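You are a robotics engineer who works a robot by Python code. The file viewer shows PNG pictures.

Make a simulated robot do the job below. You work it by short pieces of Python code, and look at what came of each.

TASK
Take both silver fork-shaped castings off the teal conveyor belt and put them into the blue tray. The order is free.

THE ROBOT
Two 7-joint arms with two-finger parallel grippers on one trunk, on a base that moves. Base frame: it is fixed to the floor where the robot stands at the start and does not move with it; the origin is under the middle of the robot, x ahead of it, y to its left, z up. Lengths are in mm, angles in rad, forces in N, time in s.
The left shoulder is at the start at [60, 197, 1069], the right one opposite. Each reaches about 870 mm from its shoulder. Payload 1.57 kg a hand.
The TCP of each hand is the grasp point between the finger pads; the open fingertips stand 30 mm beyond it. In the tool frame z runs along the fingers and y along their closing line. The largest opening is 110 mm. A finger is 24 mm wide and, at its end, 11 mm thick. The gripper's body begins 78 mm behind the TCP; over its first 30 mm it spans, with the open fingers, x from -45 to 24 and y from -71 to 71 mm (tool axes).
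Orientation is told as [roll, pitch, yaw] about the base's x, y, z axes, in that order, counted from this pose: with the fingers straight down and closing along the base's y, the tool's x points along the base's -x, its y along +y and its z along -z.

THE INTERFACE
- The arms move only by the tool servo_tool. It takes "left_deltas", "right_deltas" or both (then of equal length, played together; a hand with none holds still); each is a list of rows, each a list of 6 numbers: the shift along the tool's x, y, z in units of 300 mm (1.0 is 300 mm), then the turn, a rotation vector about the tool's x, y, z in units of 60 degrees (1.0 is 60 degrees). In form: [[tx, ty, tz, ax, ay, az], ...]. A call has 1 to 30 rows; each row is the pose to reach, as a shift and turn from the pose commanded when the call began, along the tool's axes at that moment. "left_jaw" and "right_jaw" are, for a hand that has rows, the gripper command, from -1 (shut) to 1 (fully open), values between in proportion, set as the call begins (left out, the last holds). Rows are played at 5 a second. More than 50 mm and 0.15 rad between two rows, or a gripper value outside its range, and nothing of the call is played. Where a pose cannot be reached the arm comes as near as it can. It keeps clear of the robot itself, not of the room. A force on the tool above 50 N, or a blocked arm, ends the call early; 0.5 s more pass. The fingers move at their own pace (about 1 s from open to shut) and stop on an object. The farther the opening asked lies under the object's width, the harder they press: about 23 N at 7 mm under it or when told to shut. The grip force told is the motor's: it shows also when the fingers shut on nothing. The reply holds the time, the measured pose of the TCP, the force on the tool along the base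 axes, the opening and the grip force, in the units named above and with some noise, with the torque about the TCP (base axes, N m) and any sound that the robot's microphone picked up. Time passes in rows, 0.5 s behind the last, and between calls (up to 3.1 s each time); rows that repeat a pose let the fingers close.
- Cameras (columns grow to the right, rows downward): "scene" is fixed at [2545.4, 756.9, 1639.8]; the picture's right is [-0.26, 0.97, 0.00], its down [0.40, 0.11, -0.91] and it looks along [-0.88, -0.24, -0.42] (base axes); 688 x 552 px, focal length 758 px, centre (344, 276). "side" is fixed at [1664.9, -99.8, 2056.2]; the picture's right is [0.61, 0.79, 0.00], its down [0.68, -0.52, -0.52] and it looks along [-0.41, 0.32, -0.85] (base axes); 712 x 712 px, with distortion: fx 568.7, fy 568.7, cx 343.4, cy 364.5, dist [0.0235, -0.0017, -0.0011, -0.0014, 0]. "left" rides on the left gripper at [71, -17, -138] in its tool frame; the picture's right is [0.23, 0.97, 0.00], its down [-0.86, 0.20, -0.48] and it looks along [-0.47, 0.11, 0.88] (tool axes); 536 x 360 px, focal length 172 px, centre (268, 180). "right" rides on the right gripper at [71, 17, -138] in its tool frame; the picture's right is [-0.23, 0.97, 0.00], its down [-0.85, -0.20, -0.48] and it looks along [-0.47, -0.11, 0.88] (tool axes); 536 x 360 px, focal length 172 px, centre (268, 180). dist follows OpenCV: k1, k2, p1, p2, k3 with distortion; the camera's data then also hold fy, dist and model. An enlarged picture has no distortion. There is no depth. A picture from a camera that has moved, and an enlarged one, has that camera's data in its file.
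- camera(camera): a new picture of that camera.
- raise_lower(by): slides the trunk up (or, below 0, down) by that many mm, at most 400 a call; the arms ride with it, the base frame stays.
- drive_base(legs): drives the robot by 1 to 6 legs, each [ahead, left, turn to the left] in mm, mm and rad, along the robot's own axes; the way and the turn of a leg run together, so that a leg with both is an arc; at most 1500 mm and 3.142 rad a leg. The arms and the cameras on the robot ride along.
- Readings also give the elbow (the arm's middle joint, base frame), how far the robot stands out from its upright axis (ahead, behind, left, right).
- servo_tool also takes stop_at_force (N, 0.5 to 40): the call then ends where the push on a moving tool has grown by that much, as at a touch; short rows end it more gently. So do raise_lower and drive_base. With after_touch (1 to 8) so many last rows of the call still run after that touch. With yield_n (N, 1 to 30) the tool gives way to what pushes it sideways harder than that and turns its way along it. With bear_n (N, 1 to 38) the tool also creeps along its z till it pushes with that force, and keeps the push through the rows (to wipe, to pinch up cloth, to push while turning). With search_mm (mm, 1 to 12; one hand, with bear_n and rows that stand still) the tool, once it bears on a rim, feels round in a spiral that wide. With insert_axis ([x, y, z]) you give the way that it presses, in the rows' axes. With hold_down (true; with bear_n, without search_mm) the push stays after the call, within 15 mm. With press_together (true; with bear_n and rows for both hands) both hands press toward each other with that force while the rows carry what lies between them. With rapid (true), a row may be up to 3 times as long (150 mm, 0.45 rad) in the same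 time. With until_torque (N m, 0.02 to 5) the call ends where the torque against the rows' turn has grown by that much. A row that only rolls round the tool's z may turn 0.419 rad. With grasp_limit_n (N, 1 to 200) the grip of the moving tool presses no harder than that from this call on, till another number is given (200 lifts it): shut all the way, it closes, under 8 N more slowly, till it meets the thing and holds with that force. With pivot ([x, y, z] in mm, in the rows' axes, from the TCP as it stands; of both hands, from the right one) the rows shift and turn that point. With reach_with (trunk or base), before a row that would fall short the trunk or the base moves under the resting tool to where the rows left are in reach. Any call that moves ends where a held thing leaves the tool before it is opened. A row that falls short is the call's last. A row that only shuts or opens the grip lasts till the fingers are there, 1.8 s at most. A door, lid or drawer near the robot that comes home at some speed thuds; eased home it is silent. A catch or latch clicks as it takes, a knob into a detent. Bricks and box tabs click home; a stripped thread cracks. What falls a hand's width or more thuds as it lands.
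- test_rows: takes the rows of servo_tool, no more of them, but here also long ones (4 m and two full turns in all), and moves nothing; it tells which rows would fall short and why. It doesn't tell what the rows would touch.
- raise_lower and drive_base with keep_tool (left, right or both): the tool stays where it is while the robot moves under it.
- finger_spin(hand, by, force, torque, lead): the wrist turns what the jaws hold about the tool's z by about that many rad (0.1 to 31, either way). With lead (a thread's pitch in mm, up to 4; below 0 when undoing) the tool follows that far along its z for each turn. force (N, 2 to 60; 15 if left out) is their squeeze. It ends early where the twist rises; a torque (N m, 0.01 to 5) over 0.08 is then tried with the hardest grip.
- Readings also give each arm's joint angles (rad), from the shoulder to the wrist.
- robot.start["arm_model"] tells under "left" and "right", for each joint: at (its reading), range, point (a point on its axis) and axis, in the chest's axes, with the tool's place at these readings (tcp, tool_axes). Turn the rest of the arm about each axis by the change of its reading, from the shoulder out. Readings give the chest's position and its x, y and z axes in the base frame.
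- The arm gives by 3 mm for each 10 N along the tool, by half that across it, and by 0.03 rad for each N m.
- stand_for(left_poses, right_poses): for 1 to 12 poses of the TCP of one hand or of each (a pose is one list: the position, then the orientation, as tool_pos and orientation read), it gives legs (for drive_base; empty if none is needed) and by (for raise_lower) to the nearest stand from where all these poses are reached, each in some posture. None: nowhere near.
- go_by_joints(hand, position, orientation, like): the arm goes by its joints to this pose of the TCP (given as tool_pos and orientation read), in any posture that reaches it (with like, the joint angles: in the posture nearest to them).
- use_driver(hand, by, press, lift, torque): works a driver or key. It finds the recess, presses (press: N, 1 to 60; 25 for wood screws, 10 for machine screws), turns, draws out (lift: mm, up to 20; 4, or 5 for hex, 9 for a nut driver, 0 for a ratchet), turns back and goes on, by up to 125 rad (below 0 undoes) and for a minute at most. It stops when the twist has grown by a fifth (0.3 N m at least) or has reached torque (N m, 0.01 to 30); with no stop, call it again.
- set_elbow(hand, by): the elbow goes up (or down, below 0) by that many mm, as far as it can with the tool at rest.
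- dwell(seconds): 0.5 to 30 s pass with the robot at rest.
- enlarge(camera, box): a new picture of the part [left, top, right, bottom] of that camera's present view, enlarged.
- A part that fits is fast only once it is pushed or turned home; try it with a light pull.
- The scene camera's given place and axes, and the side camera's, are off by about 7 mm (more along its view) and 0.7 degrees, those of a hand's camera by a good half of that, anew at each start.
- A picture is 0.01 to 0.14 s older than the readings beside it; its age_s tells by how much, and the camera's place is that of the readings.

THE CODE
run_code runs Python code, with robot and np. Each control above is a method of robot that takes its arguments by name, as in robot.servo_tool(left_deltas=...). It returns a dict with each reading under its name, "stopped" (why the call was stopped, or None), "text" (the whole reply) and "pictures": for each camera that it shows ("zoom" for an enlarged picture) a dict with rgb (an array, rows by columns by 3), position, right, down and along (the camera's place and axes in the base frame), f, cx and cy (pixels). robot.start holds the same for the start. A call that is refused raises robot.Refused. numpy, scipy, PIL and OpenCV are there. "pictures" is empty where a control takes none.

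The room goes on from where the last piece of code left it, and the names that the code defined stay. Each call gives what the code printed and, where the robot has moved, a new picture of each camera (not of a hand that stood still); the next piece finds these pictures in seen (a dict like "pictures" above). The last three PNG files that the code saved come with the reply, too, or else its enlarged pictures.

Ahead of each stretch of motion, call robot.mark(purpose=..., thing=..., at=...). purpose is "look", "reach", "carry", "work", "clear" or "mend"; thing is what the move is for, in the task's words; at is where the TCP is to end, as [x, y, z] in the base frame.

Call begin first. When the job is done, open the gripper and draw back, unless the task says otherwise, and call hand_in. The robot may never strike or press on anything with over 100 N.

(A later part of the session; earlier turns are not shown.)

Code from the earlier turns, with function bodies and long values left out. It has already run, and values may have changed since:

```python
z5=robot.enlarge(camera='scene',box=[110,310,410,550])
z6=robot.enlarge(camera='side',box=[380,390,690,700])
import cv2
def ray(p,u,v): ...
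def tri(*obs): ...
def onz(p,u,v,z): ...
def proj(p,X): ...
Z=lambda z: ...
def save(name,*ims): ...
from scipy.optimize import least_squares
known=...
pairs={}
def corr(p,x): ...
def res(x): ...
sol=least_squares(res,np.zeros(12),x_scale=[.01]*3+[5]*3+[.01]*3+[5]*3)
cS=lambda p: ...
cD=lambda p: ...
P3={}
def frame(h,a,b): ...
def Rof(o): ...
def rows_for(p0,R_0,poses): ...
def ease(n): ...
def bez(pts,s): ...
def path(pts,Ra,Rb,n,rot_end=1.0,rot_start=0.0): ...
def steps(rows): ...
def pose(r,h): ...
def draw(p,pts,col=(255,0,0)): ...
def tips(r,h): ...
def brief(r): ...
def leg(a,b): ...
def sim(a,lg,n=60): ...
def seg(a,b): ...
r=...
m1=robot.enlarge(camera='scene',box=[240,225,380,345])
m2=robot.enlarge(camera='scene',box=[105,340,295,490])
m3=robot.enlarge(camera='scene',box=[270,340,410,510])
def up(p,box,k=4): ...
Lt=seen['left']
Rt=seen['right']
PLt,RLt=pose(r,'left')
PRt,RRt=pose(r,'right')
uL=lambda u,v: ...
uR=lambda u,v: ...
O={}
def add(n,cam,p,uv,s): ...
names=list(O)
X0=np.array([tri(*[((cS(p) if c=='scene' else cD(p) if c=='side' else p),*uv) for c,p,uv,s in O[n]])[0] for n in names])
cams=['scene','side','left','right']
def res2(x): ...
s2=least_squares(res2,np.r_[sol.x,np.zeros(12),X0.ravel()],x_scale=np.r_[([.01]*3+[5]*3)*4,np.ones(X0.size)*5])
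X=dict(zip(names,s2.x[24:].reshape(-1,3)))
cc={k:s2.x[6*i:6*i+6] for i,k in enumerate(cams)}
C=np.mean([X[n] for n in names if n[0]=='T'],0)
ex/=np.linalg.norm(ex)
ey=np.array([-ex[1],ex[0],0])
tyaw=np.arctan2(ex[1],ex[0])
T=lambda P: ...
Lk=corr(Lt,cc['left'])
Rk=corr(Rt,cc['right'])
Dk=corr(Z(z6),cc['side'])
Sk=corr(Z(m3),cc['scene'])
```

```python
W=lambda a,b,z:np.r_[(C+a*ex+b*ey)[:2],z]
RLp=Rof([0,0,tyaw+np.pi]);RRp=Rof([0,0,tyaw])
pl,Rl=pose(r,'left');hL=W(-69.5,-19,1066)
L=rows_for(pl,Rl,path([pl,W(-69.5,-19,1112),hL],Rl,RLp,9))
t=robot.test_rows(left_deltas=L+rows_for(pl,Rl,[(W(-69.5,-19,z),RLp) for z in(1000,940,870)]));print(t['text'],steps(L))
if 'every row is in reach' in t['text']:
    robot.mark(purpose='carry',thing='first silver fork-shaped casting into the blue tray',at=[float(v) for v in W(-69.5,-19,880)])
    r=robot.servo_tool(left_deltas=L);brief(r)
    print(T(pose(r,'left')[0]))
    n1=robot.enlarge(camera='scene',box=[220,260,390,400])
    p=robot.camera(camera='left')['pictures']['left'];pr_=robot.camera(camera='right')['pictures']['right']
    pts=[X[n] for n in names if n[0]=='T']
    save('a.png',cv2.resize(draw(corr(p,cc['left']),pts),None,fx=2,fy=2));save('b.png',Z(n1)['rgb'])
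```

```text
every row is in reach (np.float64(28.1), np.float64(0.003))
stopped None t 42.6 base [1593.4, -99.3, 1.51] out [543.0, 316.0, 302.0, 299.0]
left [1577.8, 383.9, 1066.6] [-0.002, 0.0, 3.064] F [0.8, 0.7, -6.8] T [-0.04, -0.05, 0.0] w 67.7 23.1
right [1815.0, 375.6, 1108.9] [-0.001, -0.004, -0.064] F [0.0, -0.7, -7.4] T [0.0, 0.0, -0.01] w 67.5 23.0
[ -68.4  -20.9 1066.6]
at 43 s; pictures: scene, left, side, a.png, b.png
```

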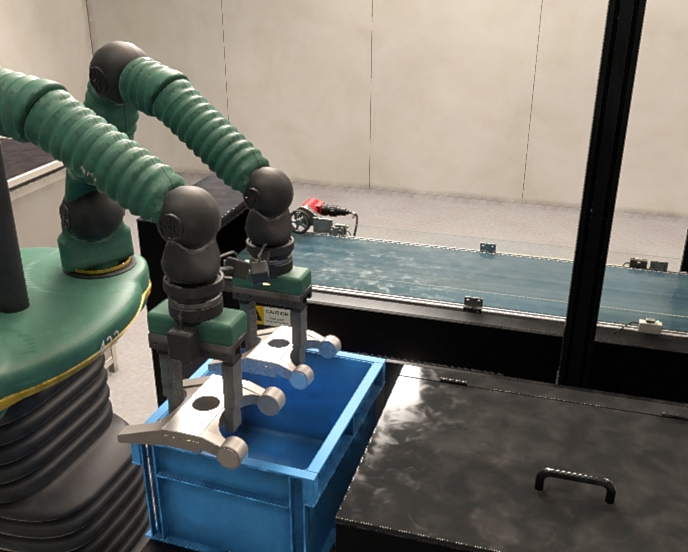

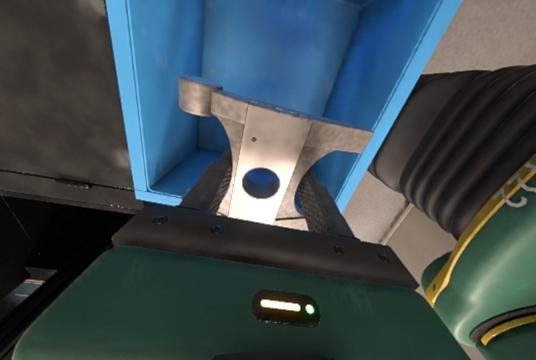

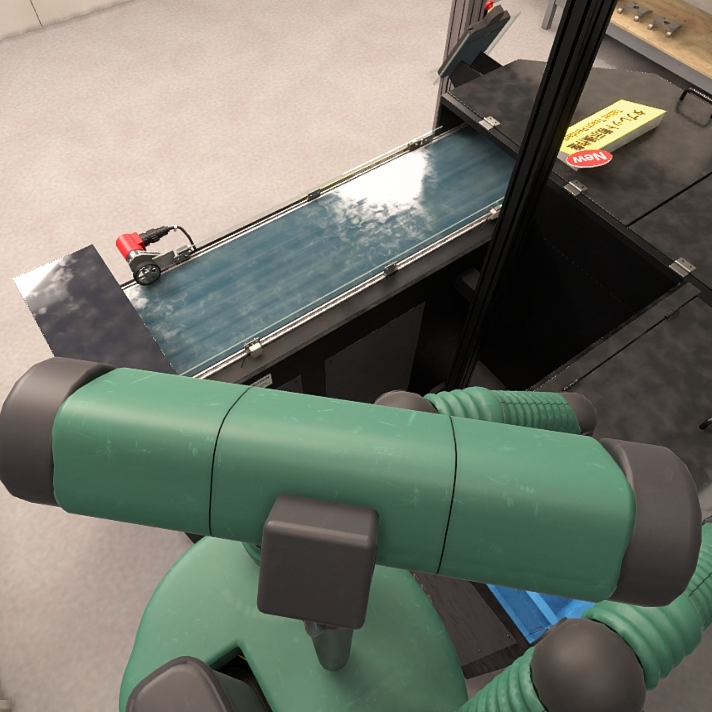

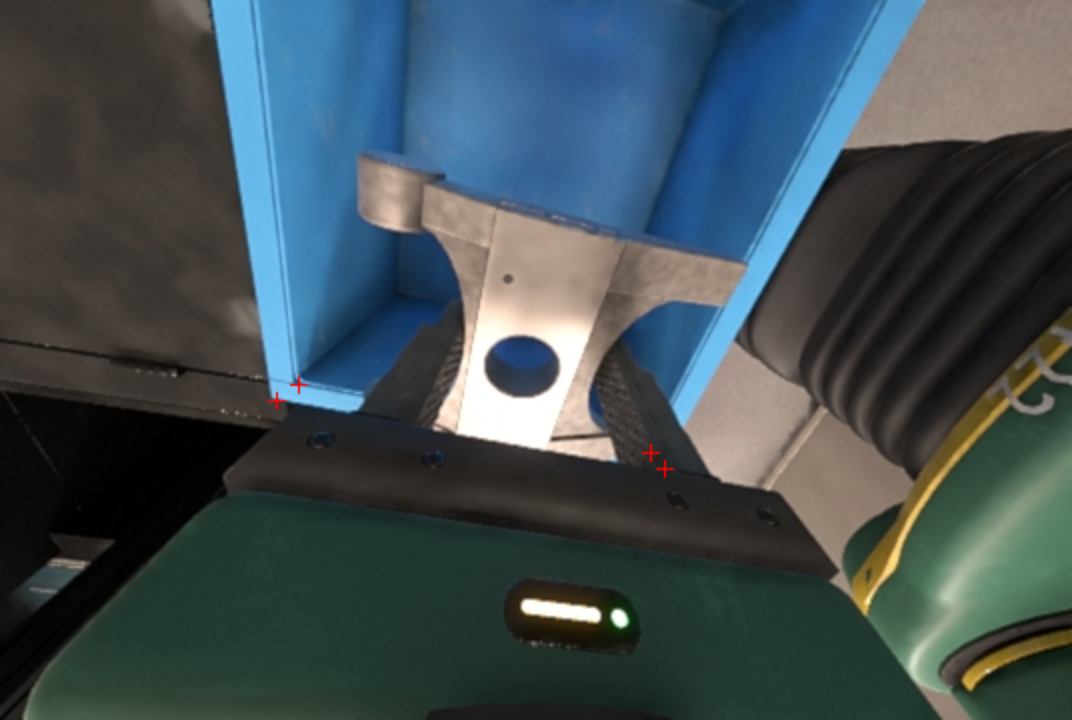

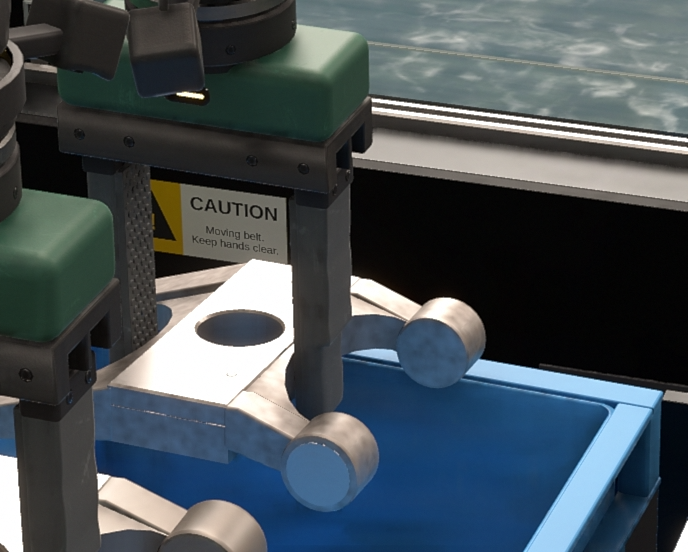

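```python
q=corr(Z(n1),cc['scene']);Lk2=corr(p,cc['left'])
for z in (1068.5,1070.5):
    print(z,[T(onz(q,*a,z)) for a in [(240,328),(227,405),(108,385),(254,260)]],'boss near face',T(onz(q,315,476,z-18.5)),'far boss inner face',T(onz(q,434,352,z-18.5)))
print('hole tri',T(tri((q,240,328),(Lk2,261,183.2))[0]))
print('floor corners',[T(onz(Lk2,*a,z)) for z in(840,846,852) for a in [(199,147.5),(361,7)]])
print('end wall lip',T(onz(Lk2,165,191.3,1022)))
```

```text
1068.5 [array([ -73.7,  -14.6, 1068.5]), array([ -17.4,    4.9, 1068.5]), array([ -16.1,  -43.7, 1068.5]), array([-128.5,  -32.4, 1068.5])] boss near face [  -9.6   43.2 1050. ] far boss inner face [-112.    52.3 1050. ]
1070.5 [array([ -70.4,  -13. , 1070.5]), array([ -14.3,    6.3, 1070.5]), array([ -13. ,  -42.1, 1070.5]), array([-125. ,  -30.8, 1070.5])] boss near face [  -6.6   44.5 1052. ] far boss inner face [-108.6   53.6 1052. ]
hole tri [ -70.9  -13.1 1070.3]
floor corners [array([-144.6,  121.1,  840. ]), array([ 142.8, -116.4,  840. ]), array([-142.1,  119.1,  846. ]), array([ 140.5, -114.5,  846. ]), array([-139.6,  117. ,  852. ]), array([ 138.2, -112.7,  852. ])]
end wall lip [-137.7   98.9 1022. ]
at 43 s; pictures: none, as the robot has not moved
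```

```python
pl,Rl=pose(r,'left')
L=rows_for(pl,RLp,path([pl,W(-68.5,-19.5,896)],RLp,RLp,13))
robot.mark(purpose='carry',thing='first silver fork-shaped casting into the blue tray',at=[float(v) for v in W(-68.5,-19.5,879)])
r=robot.servo_tool(left_deltas=L);brief(r);print(T(pose(r,'left')[0]))
if r['stopped'] is None and r['left_wrist_force'][2]<-5:
    pl,Rl=pose(r,'left')
    L=rows_for(pl,RLp,[(pl-[0,0,2.5*i],RLp) for i in range(1,13)])
    r=robot.servo_tool(left_deltas=L,stop_at_force=4.5);brief(r);print(T(pose(r,'left')[0]),r.get('heard'))
```

```text
stopped None t 45.6 base [1593.4, -99.3, 1.51] out [543.0, 316.0, 302.0, 299.0]
left [1577.3, 388.9, 896.7] [0.0, 0.0, 3.064] F [-0.7, 0.1, -7.4] T [-0.04, -0.05, 0.02] w 67.7 22.4
right [1815.0, 375.5, 1109.0] [-0.001, -0.004, -0.064] F [0.5, 0.4, -7.0] T [-0.05, 0.01, -0.01] w 67.5 23.3
[-69.3 -16.  896.7]
stopped stopped in row 9 (left hand): the force on the tool changed by as much as was asked; the commanded pose now lies on the row's line, as far along as the tool got t 47.9 base [1593.4, -99.4, 1.51] out [543.0, 316.0, 302.0, 299.0]
left [1578.3, 386.8, 880.4] [0.002, -0.008, 3.062] F [0.8, -0.5, -6.6] T [0.05, 0.03, 0.02] w 67.3 22.3
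right [1815.1, 375.4, 1109.0] [-0.001, -0.004, -0.064] F [-0.5, 0.1, -8.4] T [-0.04, 0.04, 0.01] w 67.5 23.0
[-68.1 -18.  880.4] None
at 48 s; pictures: scene, left, side
```

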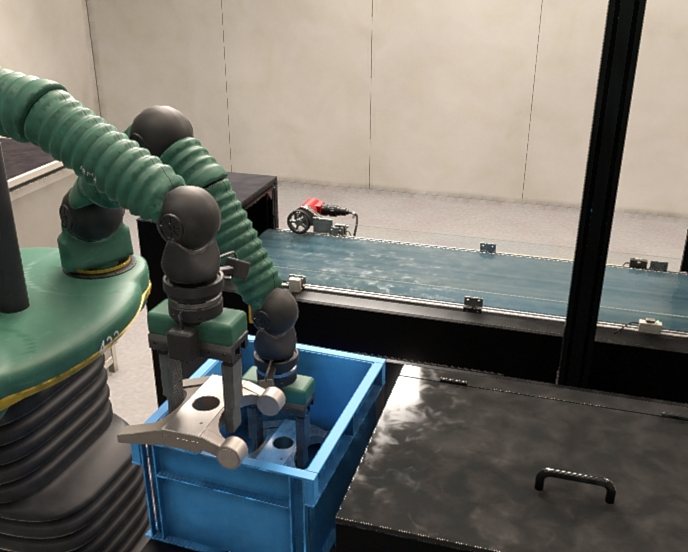

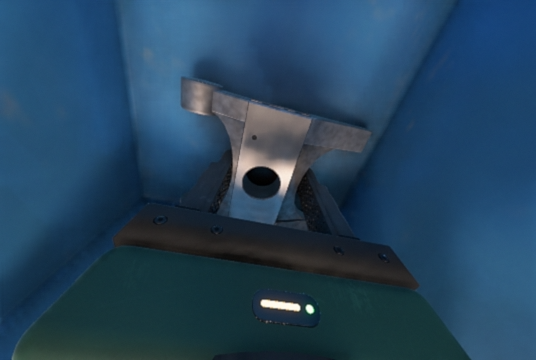

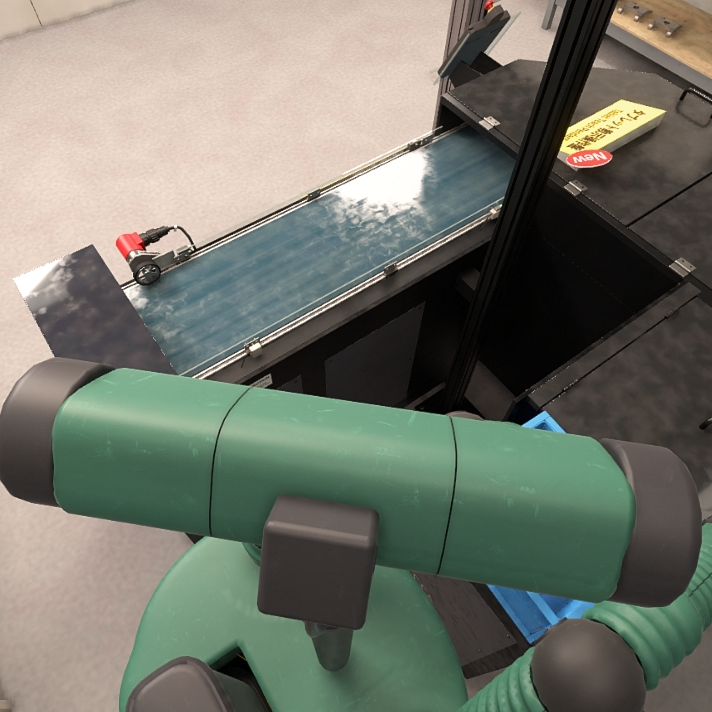

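```python
eL=W(-195,-19,1115)
robot.mark(purpose='clear',thing='first silver fork-shaped casting in the blue tray',at=[float(v) for v in eL])
r=robot.servo_tool(left_deltas=[[0]*6],left_jaw=0.67);brief(r)
assert r['left_gripper_width']>85
pl,Rl=pose(r,'left')
pp=path([pl,pl+[0,0,170],W(-68,-19,1115),eL],RLp,RLp,13)
print([tuple(np.round(T(a)[[0,2]]).tolist()) for a,b in pp])
assert all(T(a)[0]>-110 or a[2]>1070 for a,b in pp) and all(T(a)[0]>-80 or a[2]>960 for a,b in pp)
r=robot.servo_tool(left_deltas=rows_for(pl,RLp,pp));brief(r)
assert r['stopped'] is None
pr,Rr_=pose(r,'right');hR=W(69,20,1066)
robot.mark(purpose='carry',thing='second silver fork-shaped casting into the blue tray',at=[float(v) for v in W(69,20,880)])
r=robot.servo_tool(right_deltas=rows_for(pr,Rr_,path([pr,W(69,20,1112),hR],Rr_,RRp,8)));brief(r);print(T(pose(r,'right')[0]))
n2=robot.enlarge(camera='scene',box=[160,350,350,500])
p=robot.camera(camera='right')['pictures']['right'];p2=robot.camera(camera='left')['pictures']['left']
pk=dict(p);pk['rgb']=draw(corr(p,cc['right']),pts)
save('a.png',up(pk,[90,0,410,230]));save('b.png',up(p2,[120,0,440,230]));save('c.png',Z(n2)['rgb'])
```

```text
stopped None t 48.5 base [1593.4, -99.3, 1.51] out [545.0, 316.0, 302.0, 299.0]
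left [1578.1, 387.2, 882.3] [0.001, 0.0, 3.058] F [0.2, 0.3, 0.2] T [0.01, 0.0, 0.03] w 91.6 0.0
right [1815.0, 374.8, 1109.2] [0.001, -0.004, -0.064] F [-0.3, -0.5, -7.3] T [0.0, 0.0, -0.04] w 67.5 22.7
[(-68.0, 887.0), (-68.0, 900.0), (-68.0, 922.0), (-69.0, 950.0), (-70.0, 983.0), (-73.0, 1020.0), (-82.0, 1056.0), (-100.0, 1088.0), (-128.0, 1105.0), (-156.0, 1112.0), (-177.0, 1115.0), (-190.0, 1115.0), (-195.0, 1115.0)]
stopped None t 51.5 base [1593.5, -99.3, 1.51] out [546.0, 316.0, 302.0, 299.0]
left [1448.3, 396.9, 1114.2] [0.003, 0.0, 3.058] F [0.3, -0.3, -0.1] T [-0.03, 0.01, 0.01] w 91.6 0.0
right [1814.5, 375.0, 1109.3] [-0.001, -0.004, -0.064] F [-0.3, 0.3, -7.3] T [-0.01, 0.03, 0.01] w 67.5 22.3
stopped None t 53.7 base [1593.5, -99.3, 1.51] out [575.0, 316.0, 302.0, 299.0]
left [1448.9, 397.2, 1115.4] [0.003, 0.001, 3.059] F [-0.2, 0.0, -0.2] T [0.01, -0.01, -0.03] w 91.6 0.0
right [1716.7, 413.6, 1066.4] [0.001, -0.002, -0.082] F [1.0, 0.7, -7.3] T [-0.03, 0.01, 0.02] w 67.5 23.0
[  67.7   19.8 1066.4]
at 54 s; pictures: scene, right, left, side, a.png, b.png, c.png
```

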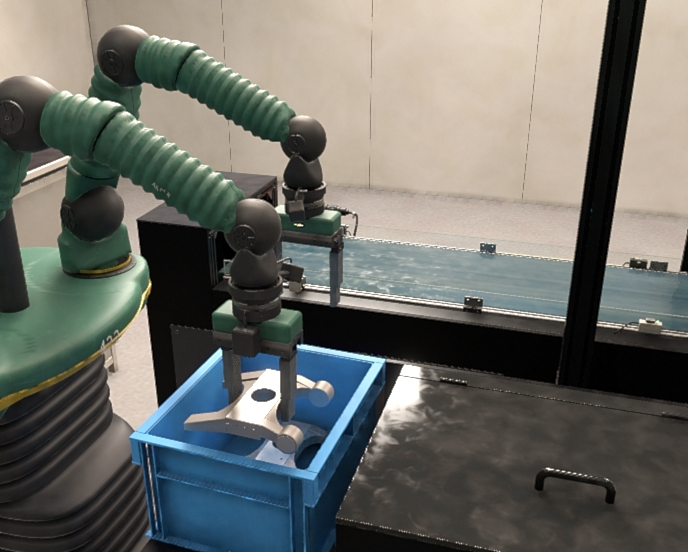

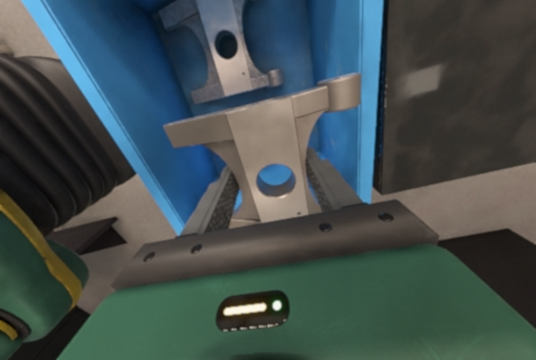

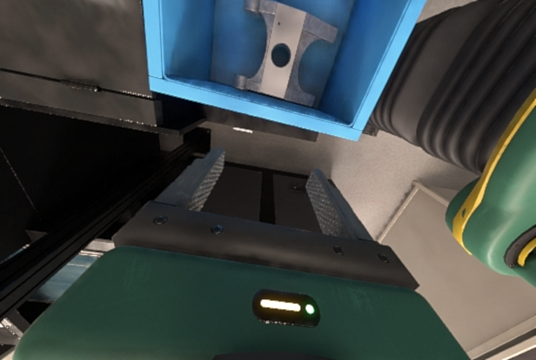

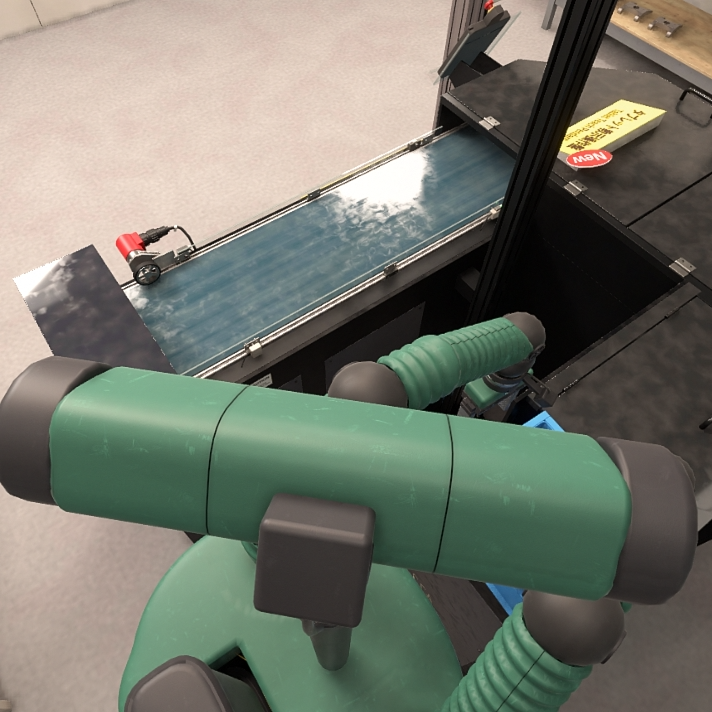

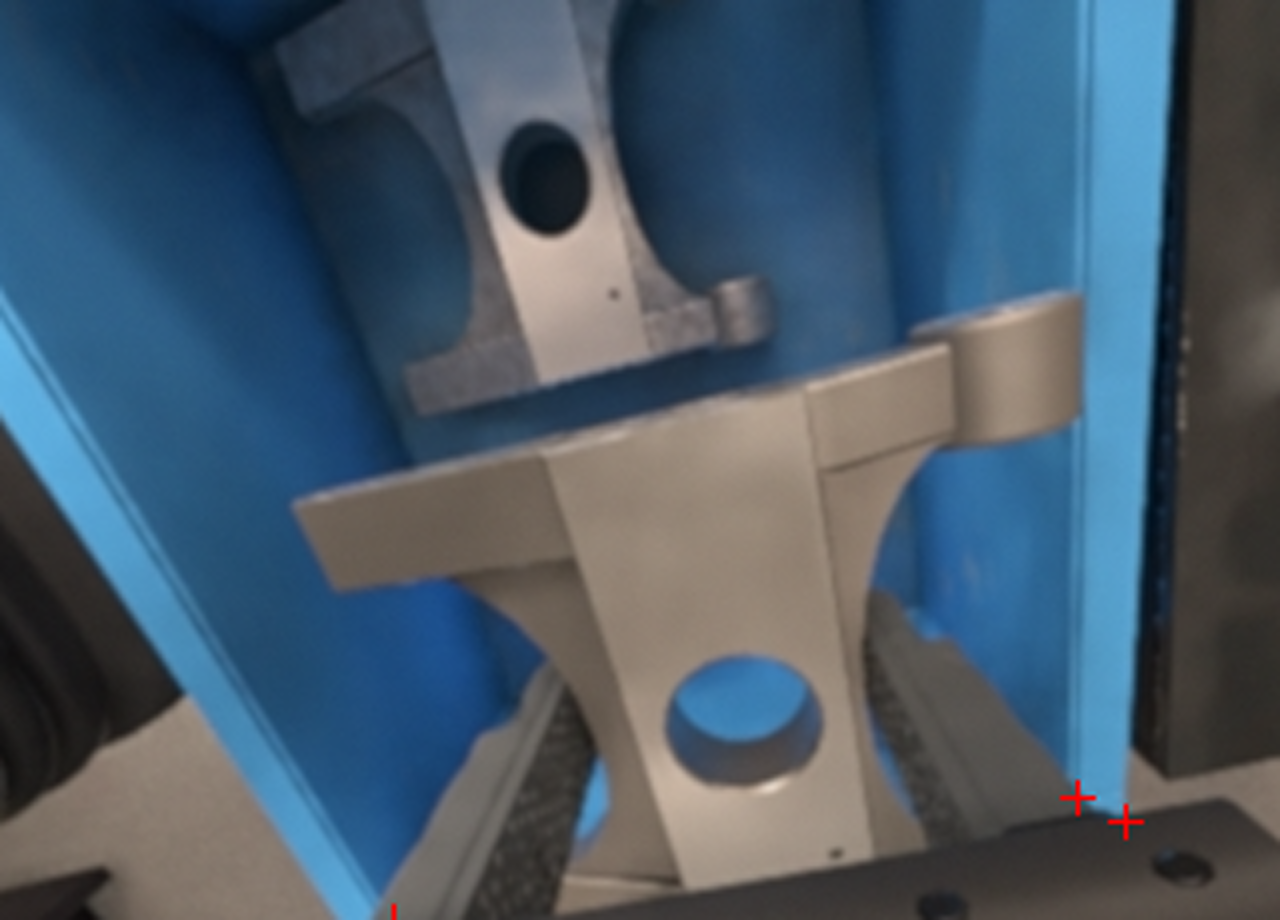

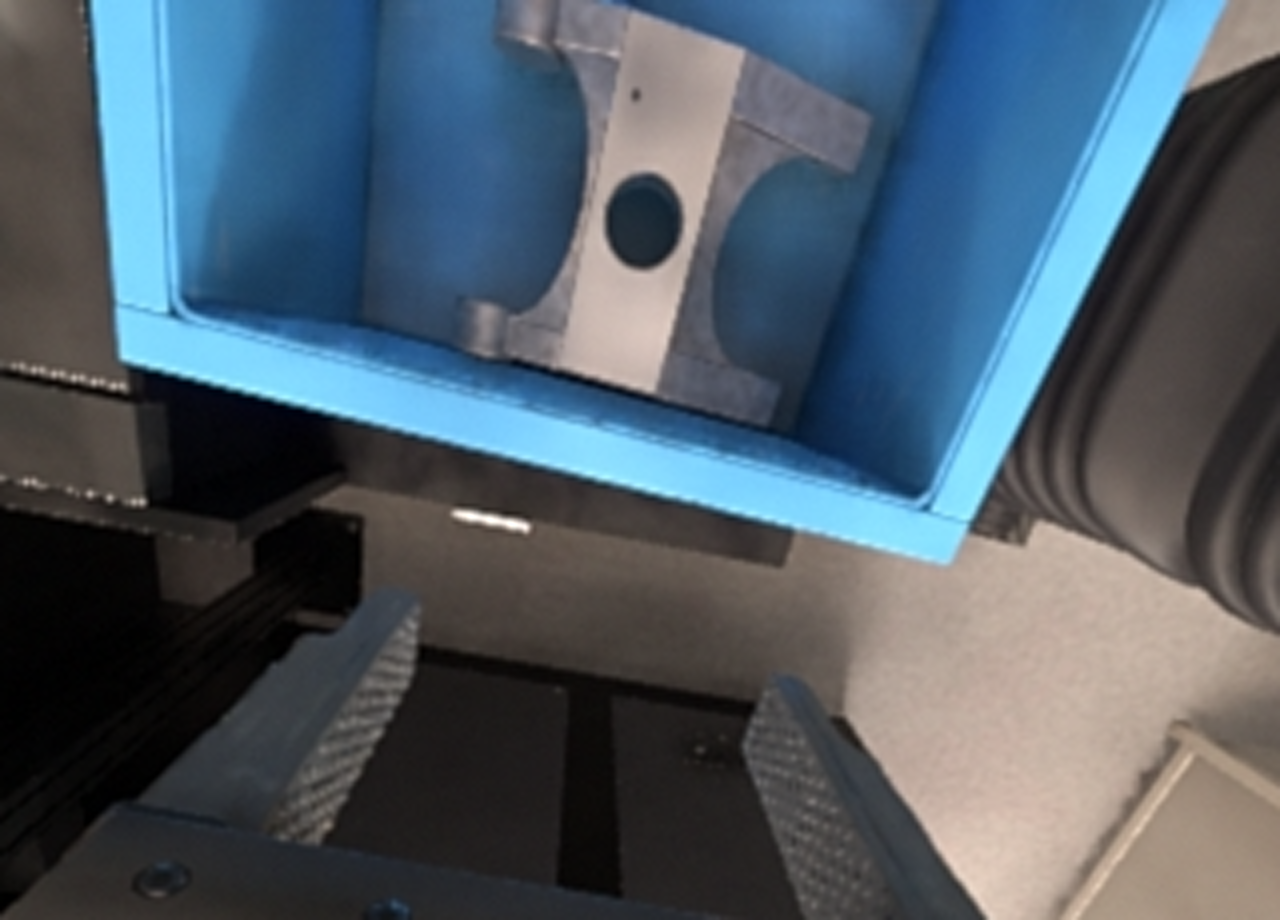

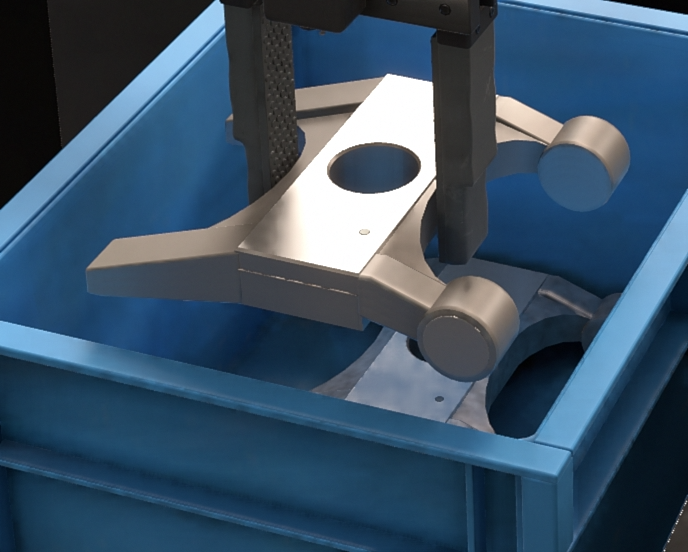

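```python
Rk=corr(p,cc['right']);Lk=corr(p2,cc['left']);q=corr(Z(n2),cc['scene'])
print('B hole',T(tri((Rk,*uR(545,178)),(Lk,*uL(644,221)))[0]),'B block edge',T(tri((Rk,*uR(650,360)),(Lk,*uL(630,10)))[0]),T(tri((Rk,*uR(540,385)),(Lk,*uL(746,49)))[0]))
print('B boss',T(onz(Rk,*uR(742,347),866)),'B tip',T(onz(Rk,*uR(420,416),857)),'far edge',T(onz(Lk,*uL(600,381),882)))
print('A hole',T(tri((Rk,*uR(744,722)),(q,374,167))[0]),'A pin',T(tri((Rk,*uR(836,853)),(q,364,232))[0]),'A inner edge',T(tri((Rk,*uR(545,457)),(q,387,73))[0]),'tip',T(onz(Rk,*uR(296,503),1044)))
print('A outer',[T(onz(q,*a,1068.5)) for a in[(238,249),(360,275)]],T(onz(q,448,344,1050)))
```

```text
B hole [-73.1 -11.8 889.2] B block edge [ -7.8   9.7 882.6] [ -9.5 -37.7 885.3]
B boss [ -2.9  47.2 866. ] B tip [ -10.1 -103.9  857. ] far edge [-137.8   -7.1  882. ]
A hole [  67.8   24.5 1068.6] A pin [ 109.3   39.4 1069.2] A inner edge [   3.9    0.6 1069.2] tip [   2.1  -64.5 1044. ]
A outer [array([ 133.3,    1.2, 1068.5]), array([ 133.4,   49.5, 1068.5])] [ 137.2   84.6 1050. ]
at 54 s; pictures: none, as the robot has not moved
```

```python
pr,Rr_=pose(r,'right')
robot.mark(purpose='carry',thing='second silver fork-shaped casting into the blue tray',at=[float(v) for v in W(67.7,19,879)])
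r=robot.servo_tool(right_deltas=rows_for(pr,RRp,path([pr,W(67.7,19,893)],RRp,RRp,13)));brief(r);print(T(pose(r,'right')[0]))
if r['stopped'] is None and r['right_wrist_force'][2]<-5:
    pr,Rr_=pose(r,'right')
    r=robot.servo_tool(right_deltas=rows_for(pr,RRp,[(pr-[0,0,2.5*i],RRp) for i in range(1,11)]),stop_at_force=5);brief(r);print(T(pose(r,'right')[0]),r.get('heard'))
```

```text
stopped None t 57.2 base [1593.4, -99.3, 1.51] out [574.0, 316.0, 302.0, 299.0]
left [1448.9, 397.2, 1115.3] [0.003, 0.001, 3.058] F [0.1, -0.2, -0.5] T [-0.01, 0.02, 0.04] w 91.6 0.1
right [1715.6, 413.7, 891.9] [0.001, -0.002, -0.082] F [-0.4, 1.1, -6.4] T [-0.04, 0.02, -0.03] w 67.5 23.1
[ 66.6  19.8 891.9]
stopped stopped in row 7 (right hand): the force on the tool changed by as much as was asked; the commanded pose now lies on the row's line, as far along as the tool got t 59.1 base [1593.4, -99.4, 1.51] out [575.0, 316.0, 302.0, 299.0]
left [1448.8, 397.1, 1115.4] [0.003, 0.001, 3.058] F [0.1, -0.1, 0.0] T [-0.04, 0.03, -0.03] w 91.6 0.1
right [1717.2, 413.2, 880.3] [0.001, -0.002, -0.082] F [1.5, 0.1, -7.8] T [-0.02, 0.01, 0.02] w 67.5 23.1
[ 68.2  19.4 880.3] None
at 59 s; pictures: scene, right, side
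```

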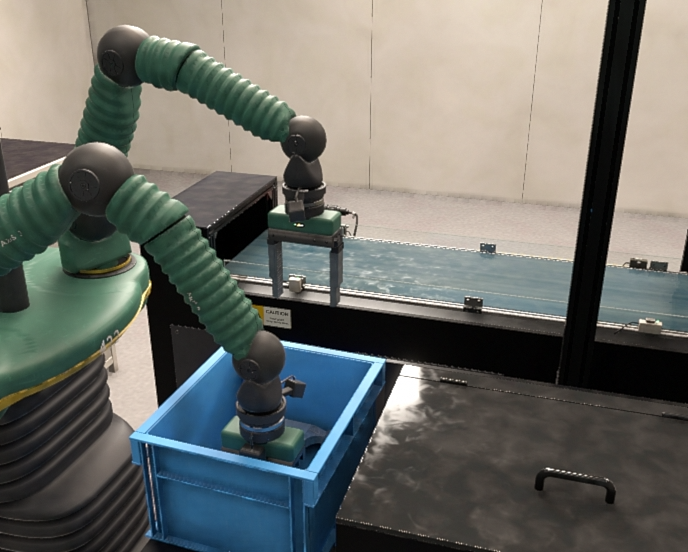

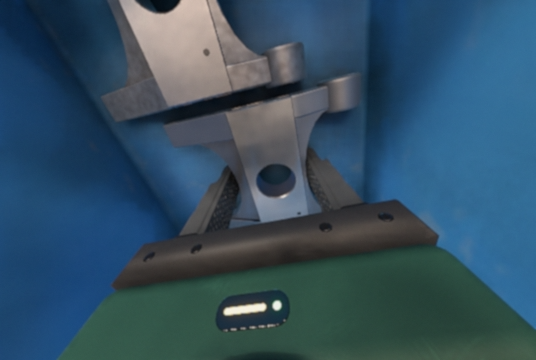

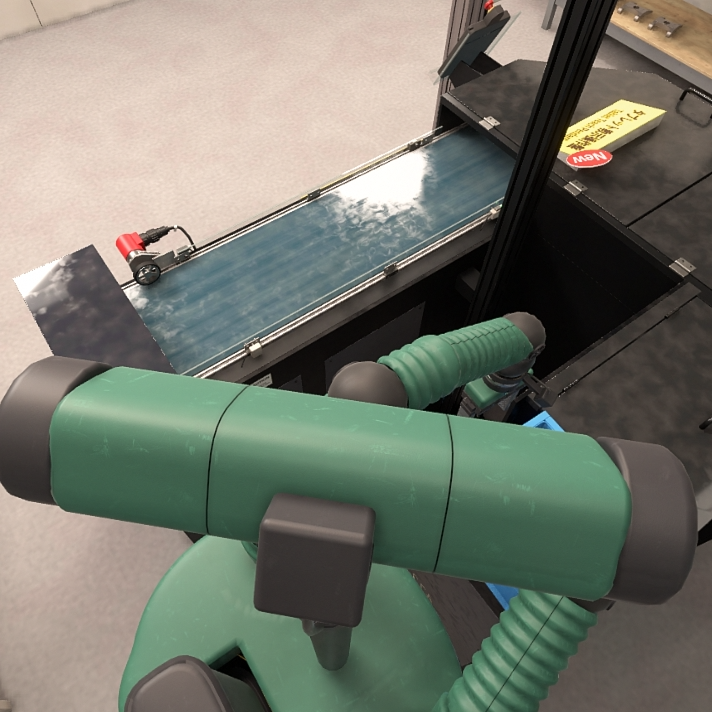

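```python
eR=W(110,10,1130)
robot.mark(purpose='clear',thing='second silver fork-shaped casting in the blue tray',at=[float(v) for v in eR])
r=robot.servo_tool(right_deltas=[[0]*6],right_jaw=0.67);brief(r)
assert r['right_gripper_width']>80
pr,Rr_=pose(r,'right')
r=robot.servo_tool(right_deltas=rows_for(pr,RRp,path([pr,pr+[0,0,130],pr+[0,0,210],eR],RRp,RRp,11)));brief(r);print(r.get('heard'))
p=robot.camera(camera='right')['pictures']['right'];n3=robot.enlarge(camera='scene',box=[110,310,410,550])
save('a.png',up(p,[90,0,410,230],3));save('b.png',Z(z5)['rgb'],Z(n3)['rgb'])
```

```text
stopped None t 60.0 base [1593.4, -99.3, 1.51] out [580.0, 316.0, 302.0, 299.0]
left [1448.6, 396.7, 1115.4] [0.003, 0.001, 3.058] F [0.6, -0.5, -0.4] T [0.02, 0.0, 0.0] w 91.6 0.1
right [1717.2, 413.3, 880.6] [-0.001, -0.004, -0.082] F [0.4, -0.2, -0.5] T [-0.04, 0.01, 0.03] w 91.5 0.1
stopped None t 62.6 base [1593.4, -99.4, 1.51] out [571.0, 316.0, 302.0, 299.0]
left [1448.9, 396.7, 1115.6] [0.003, 0.001, 3.058] F [0.4, 0.2, -0.6] T [-0.01, 0.04, -0.01] w 91.6 0.0
right [1758.0, 401.9, 1128.6] [-0.001, -0.002, -0.082] F [-0.3, 0.0, -0.6] T [-0.02, 0.04, 0.03] w 91.5 0.0
None
at 63 s; pictures: scene, right, side, a.png, b.png
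```

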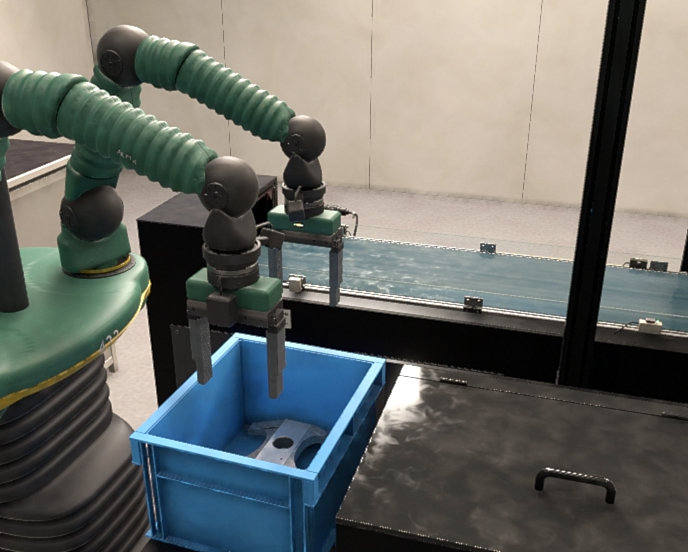

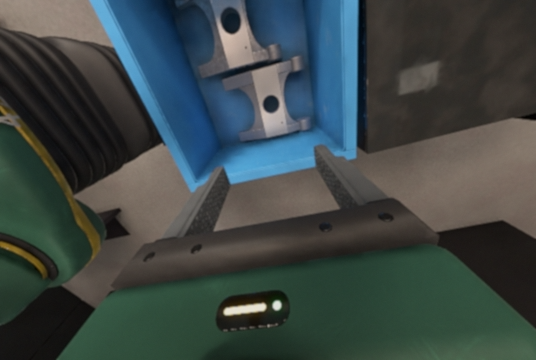

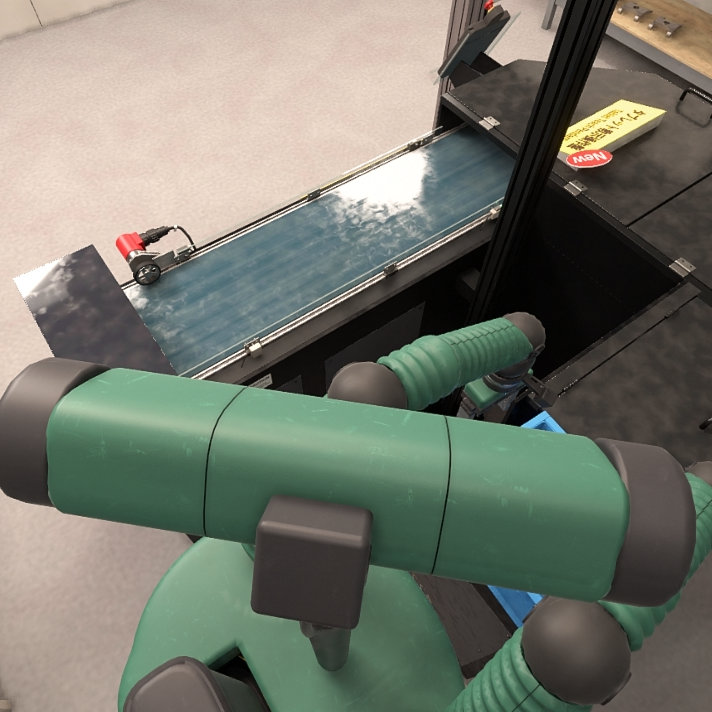

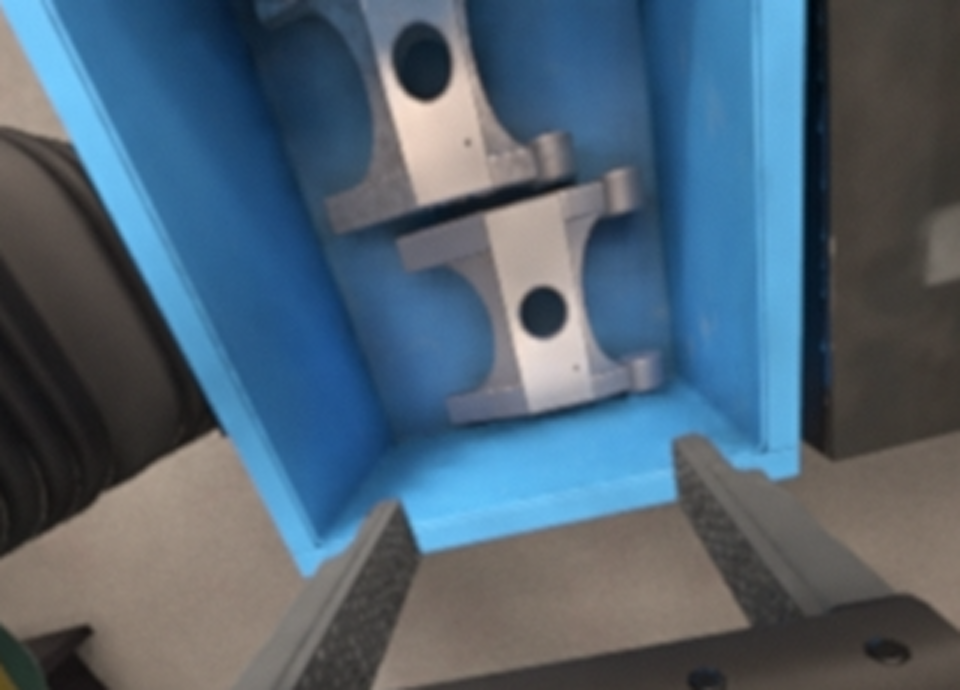

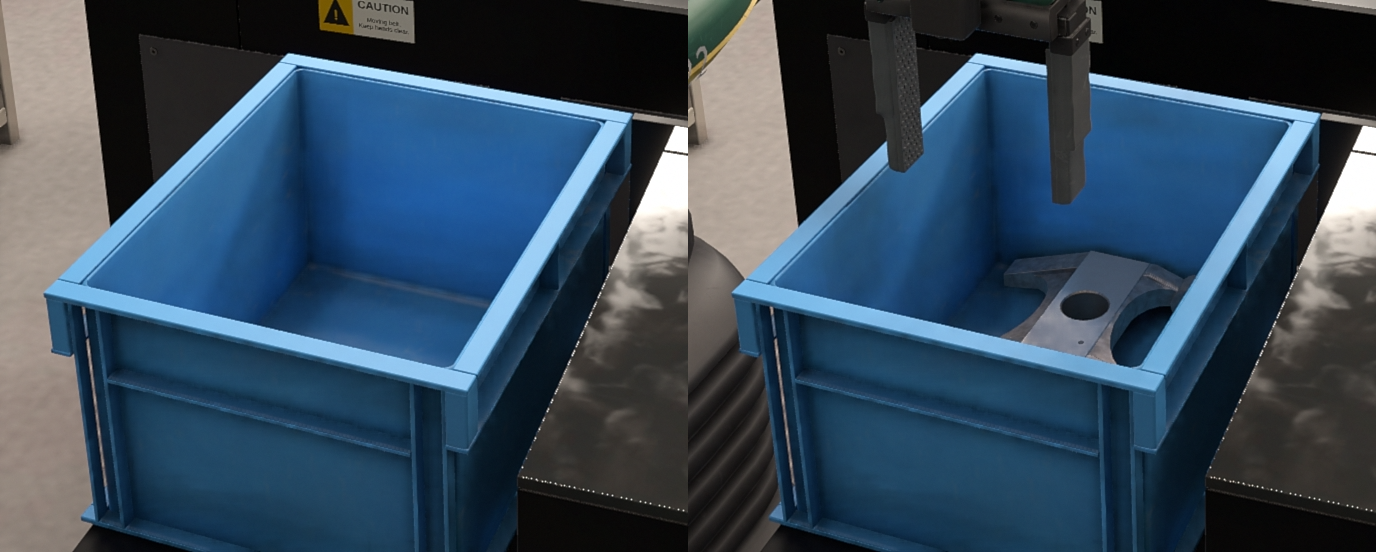

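Request:
hand_in()

```text
Handed in.
```

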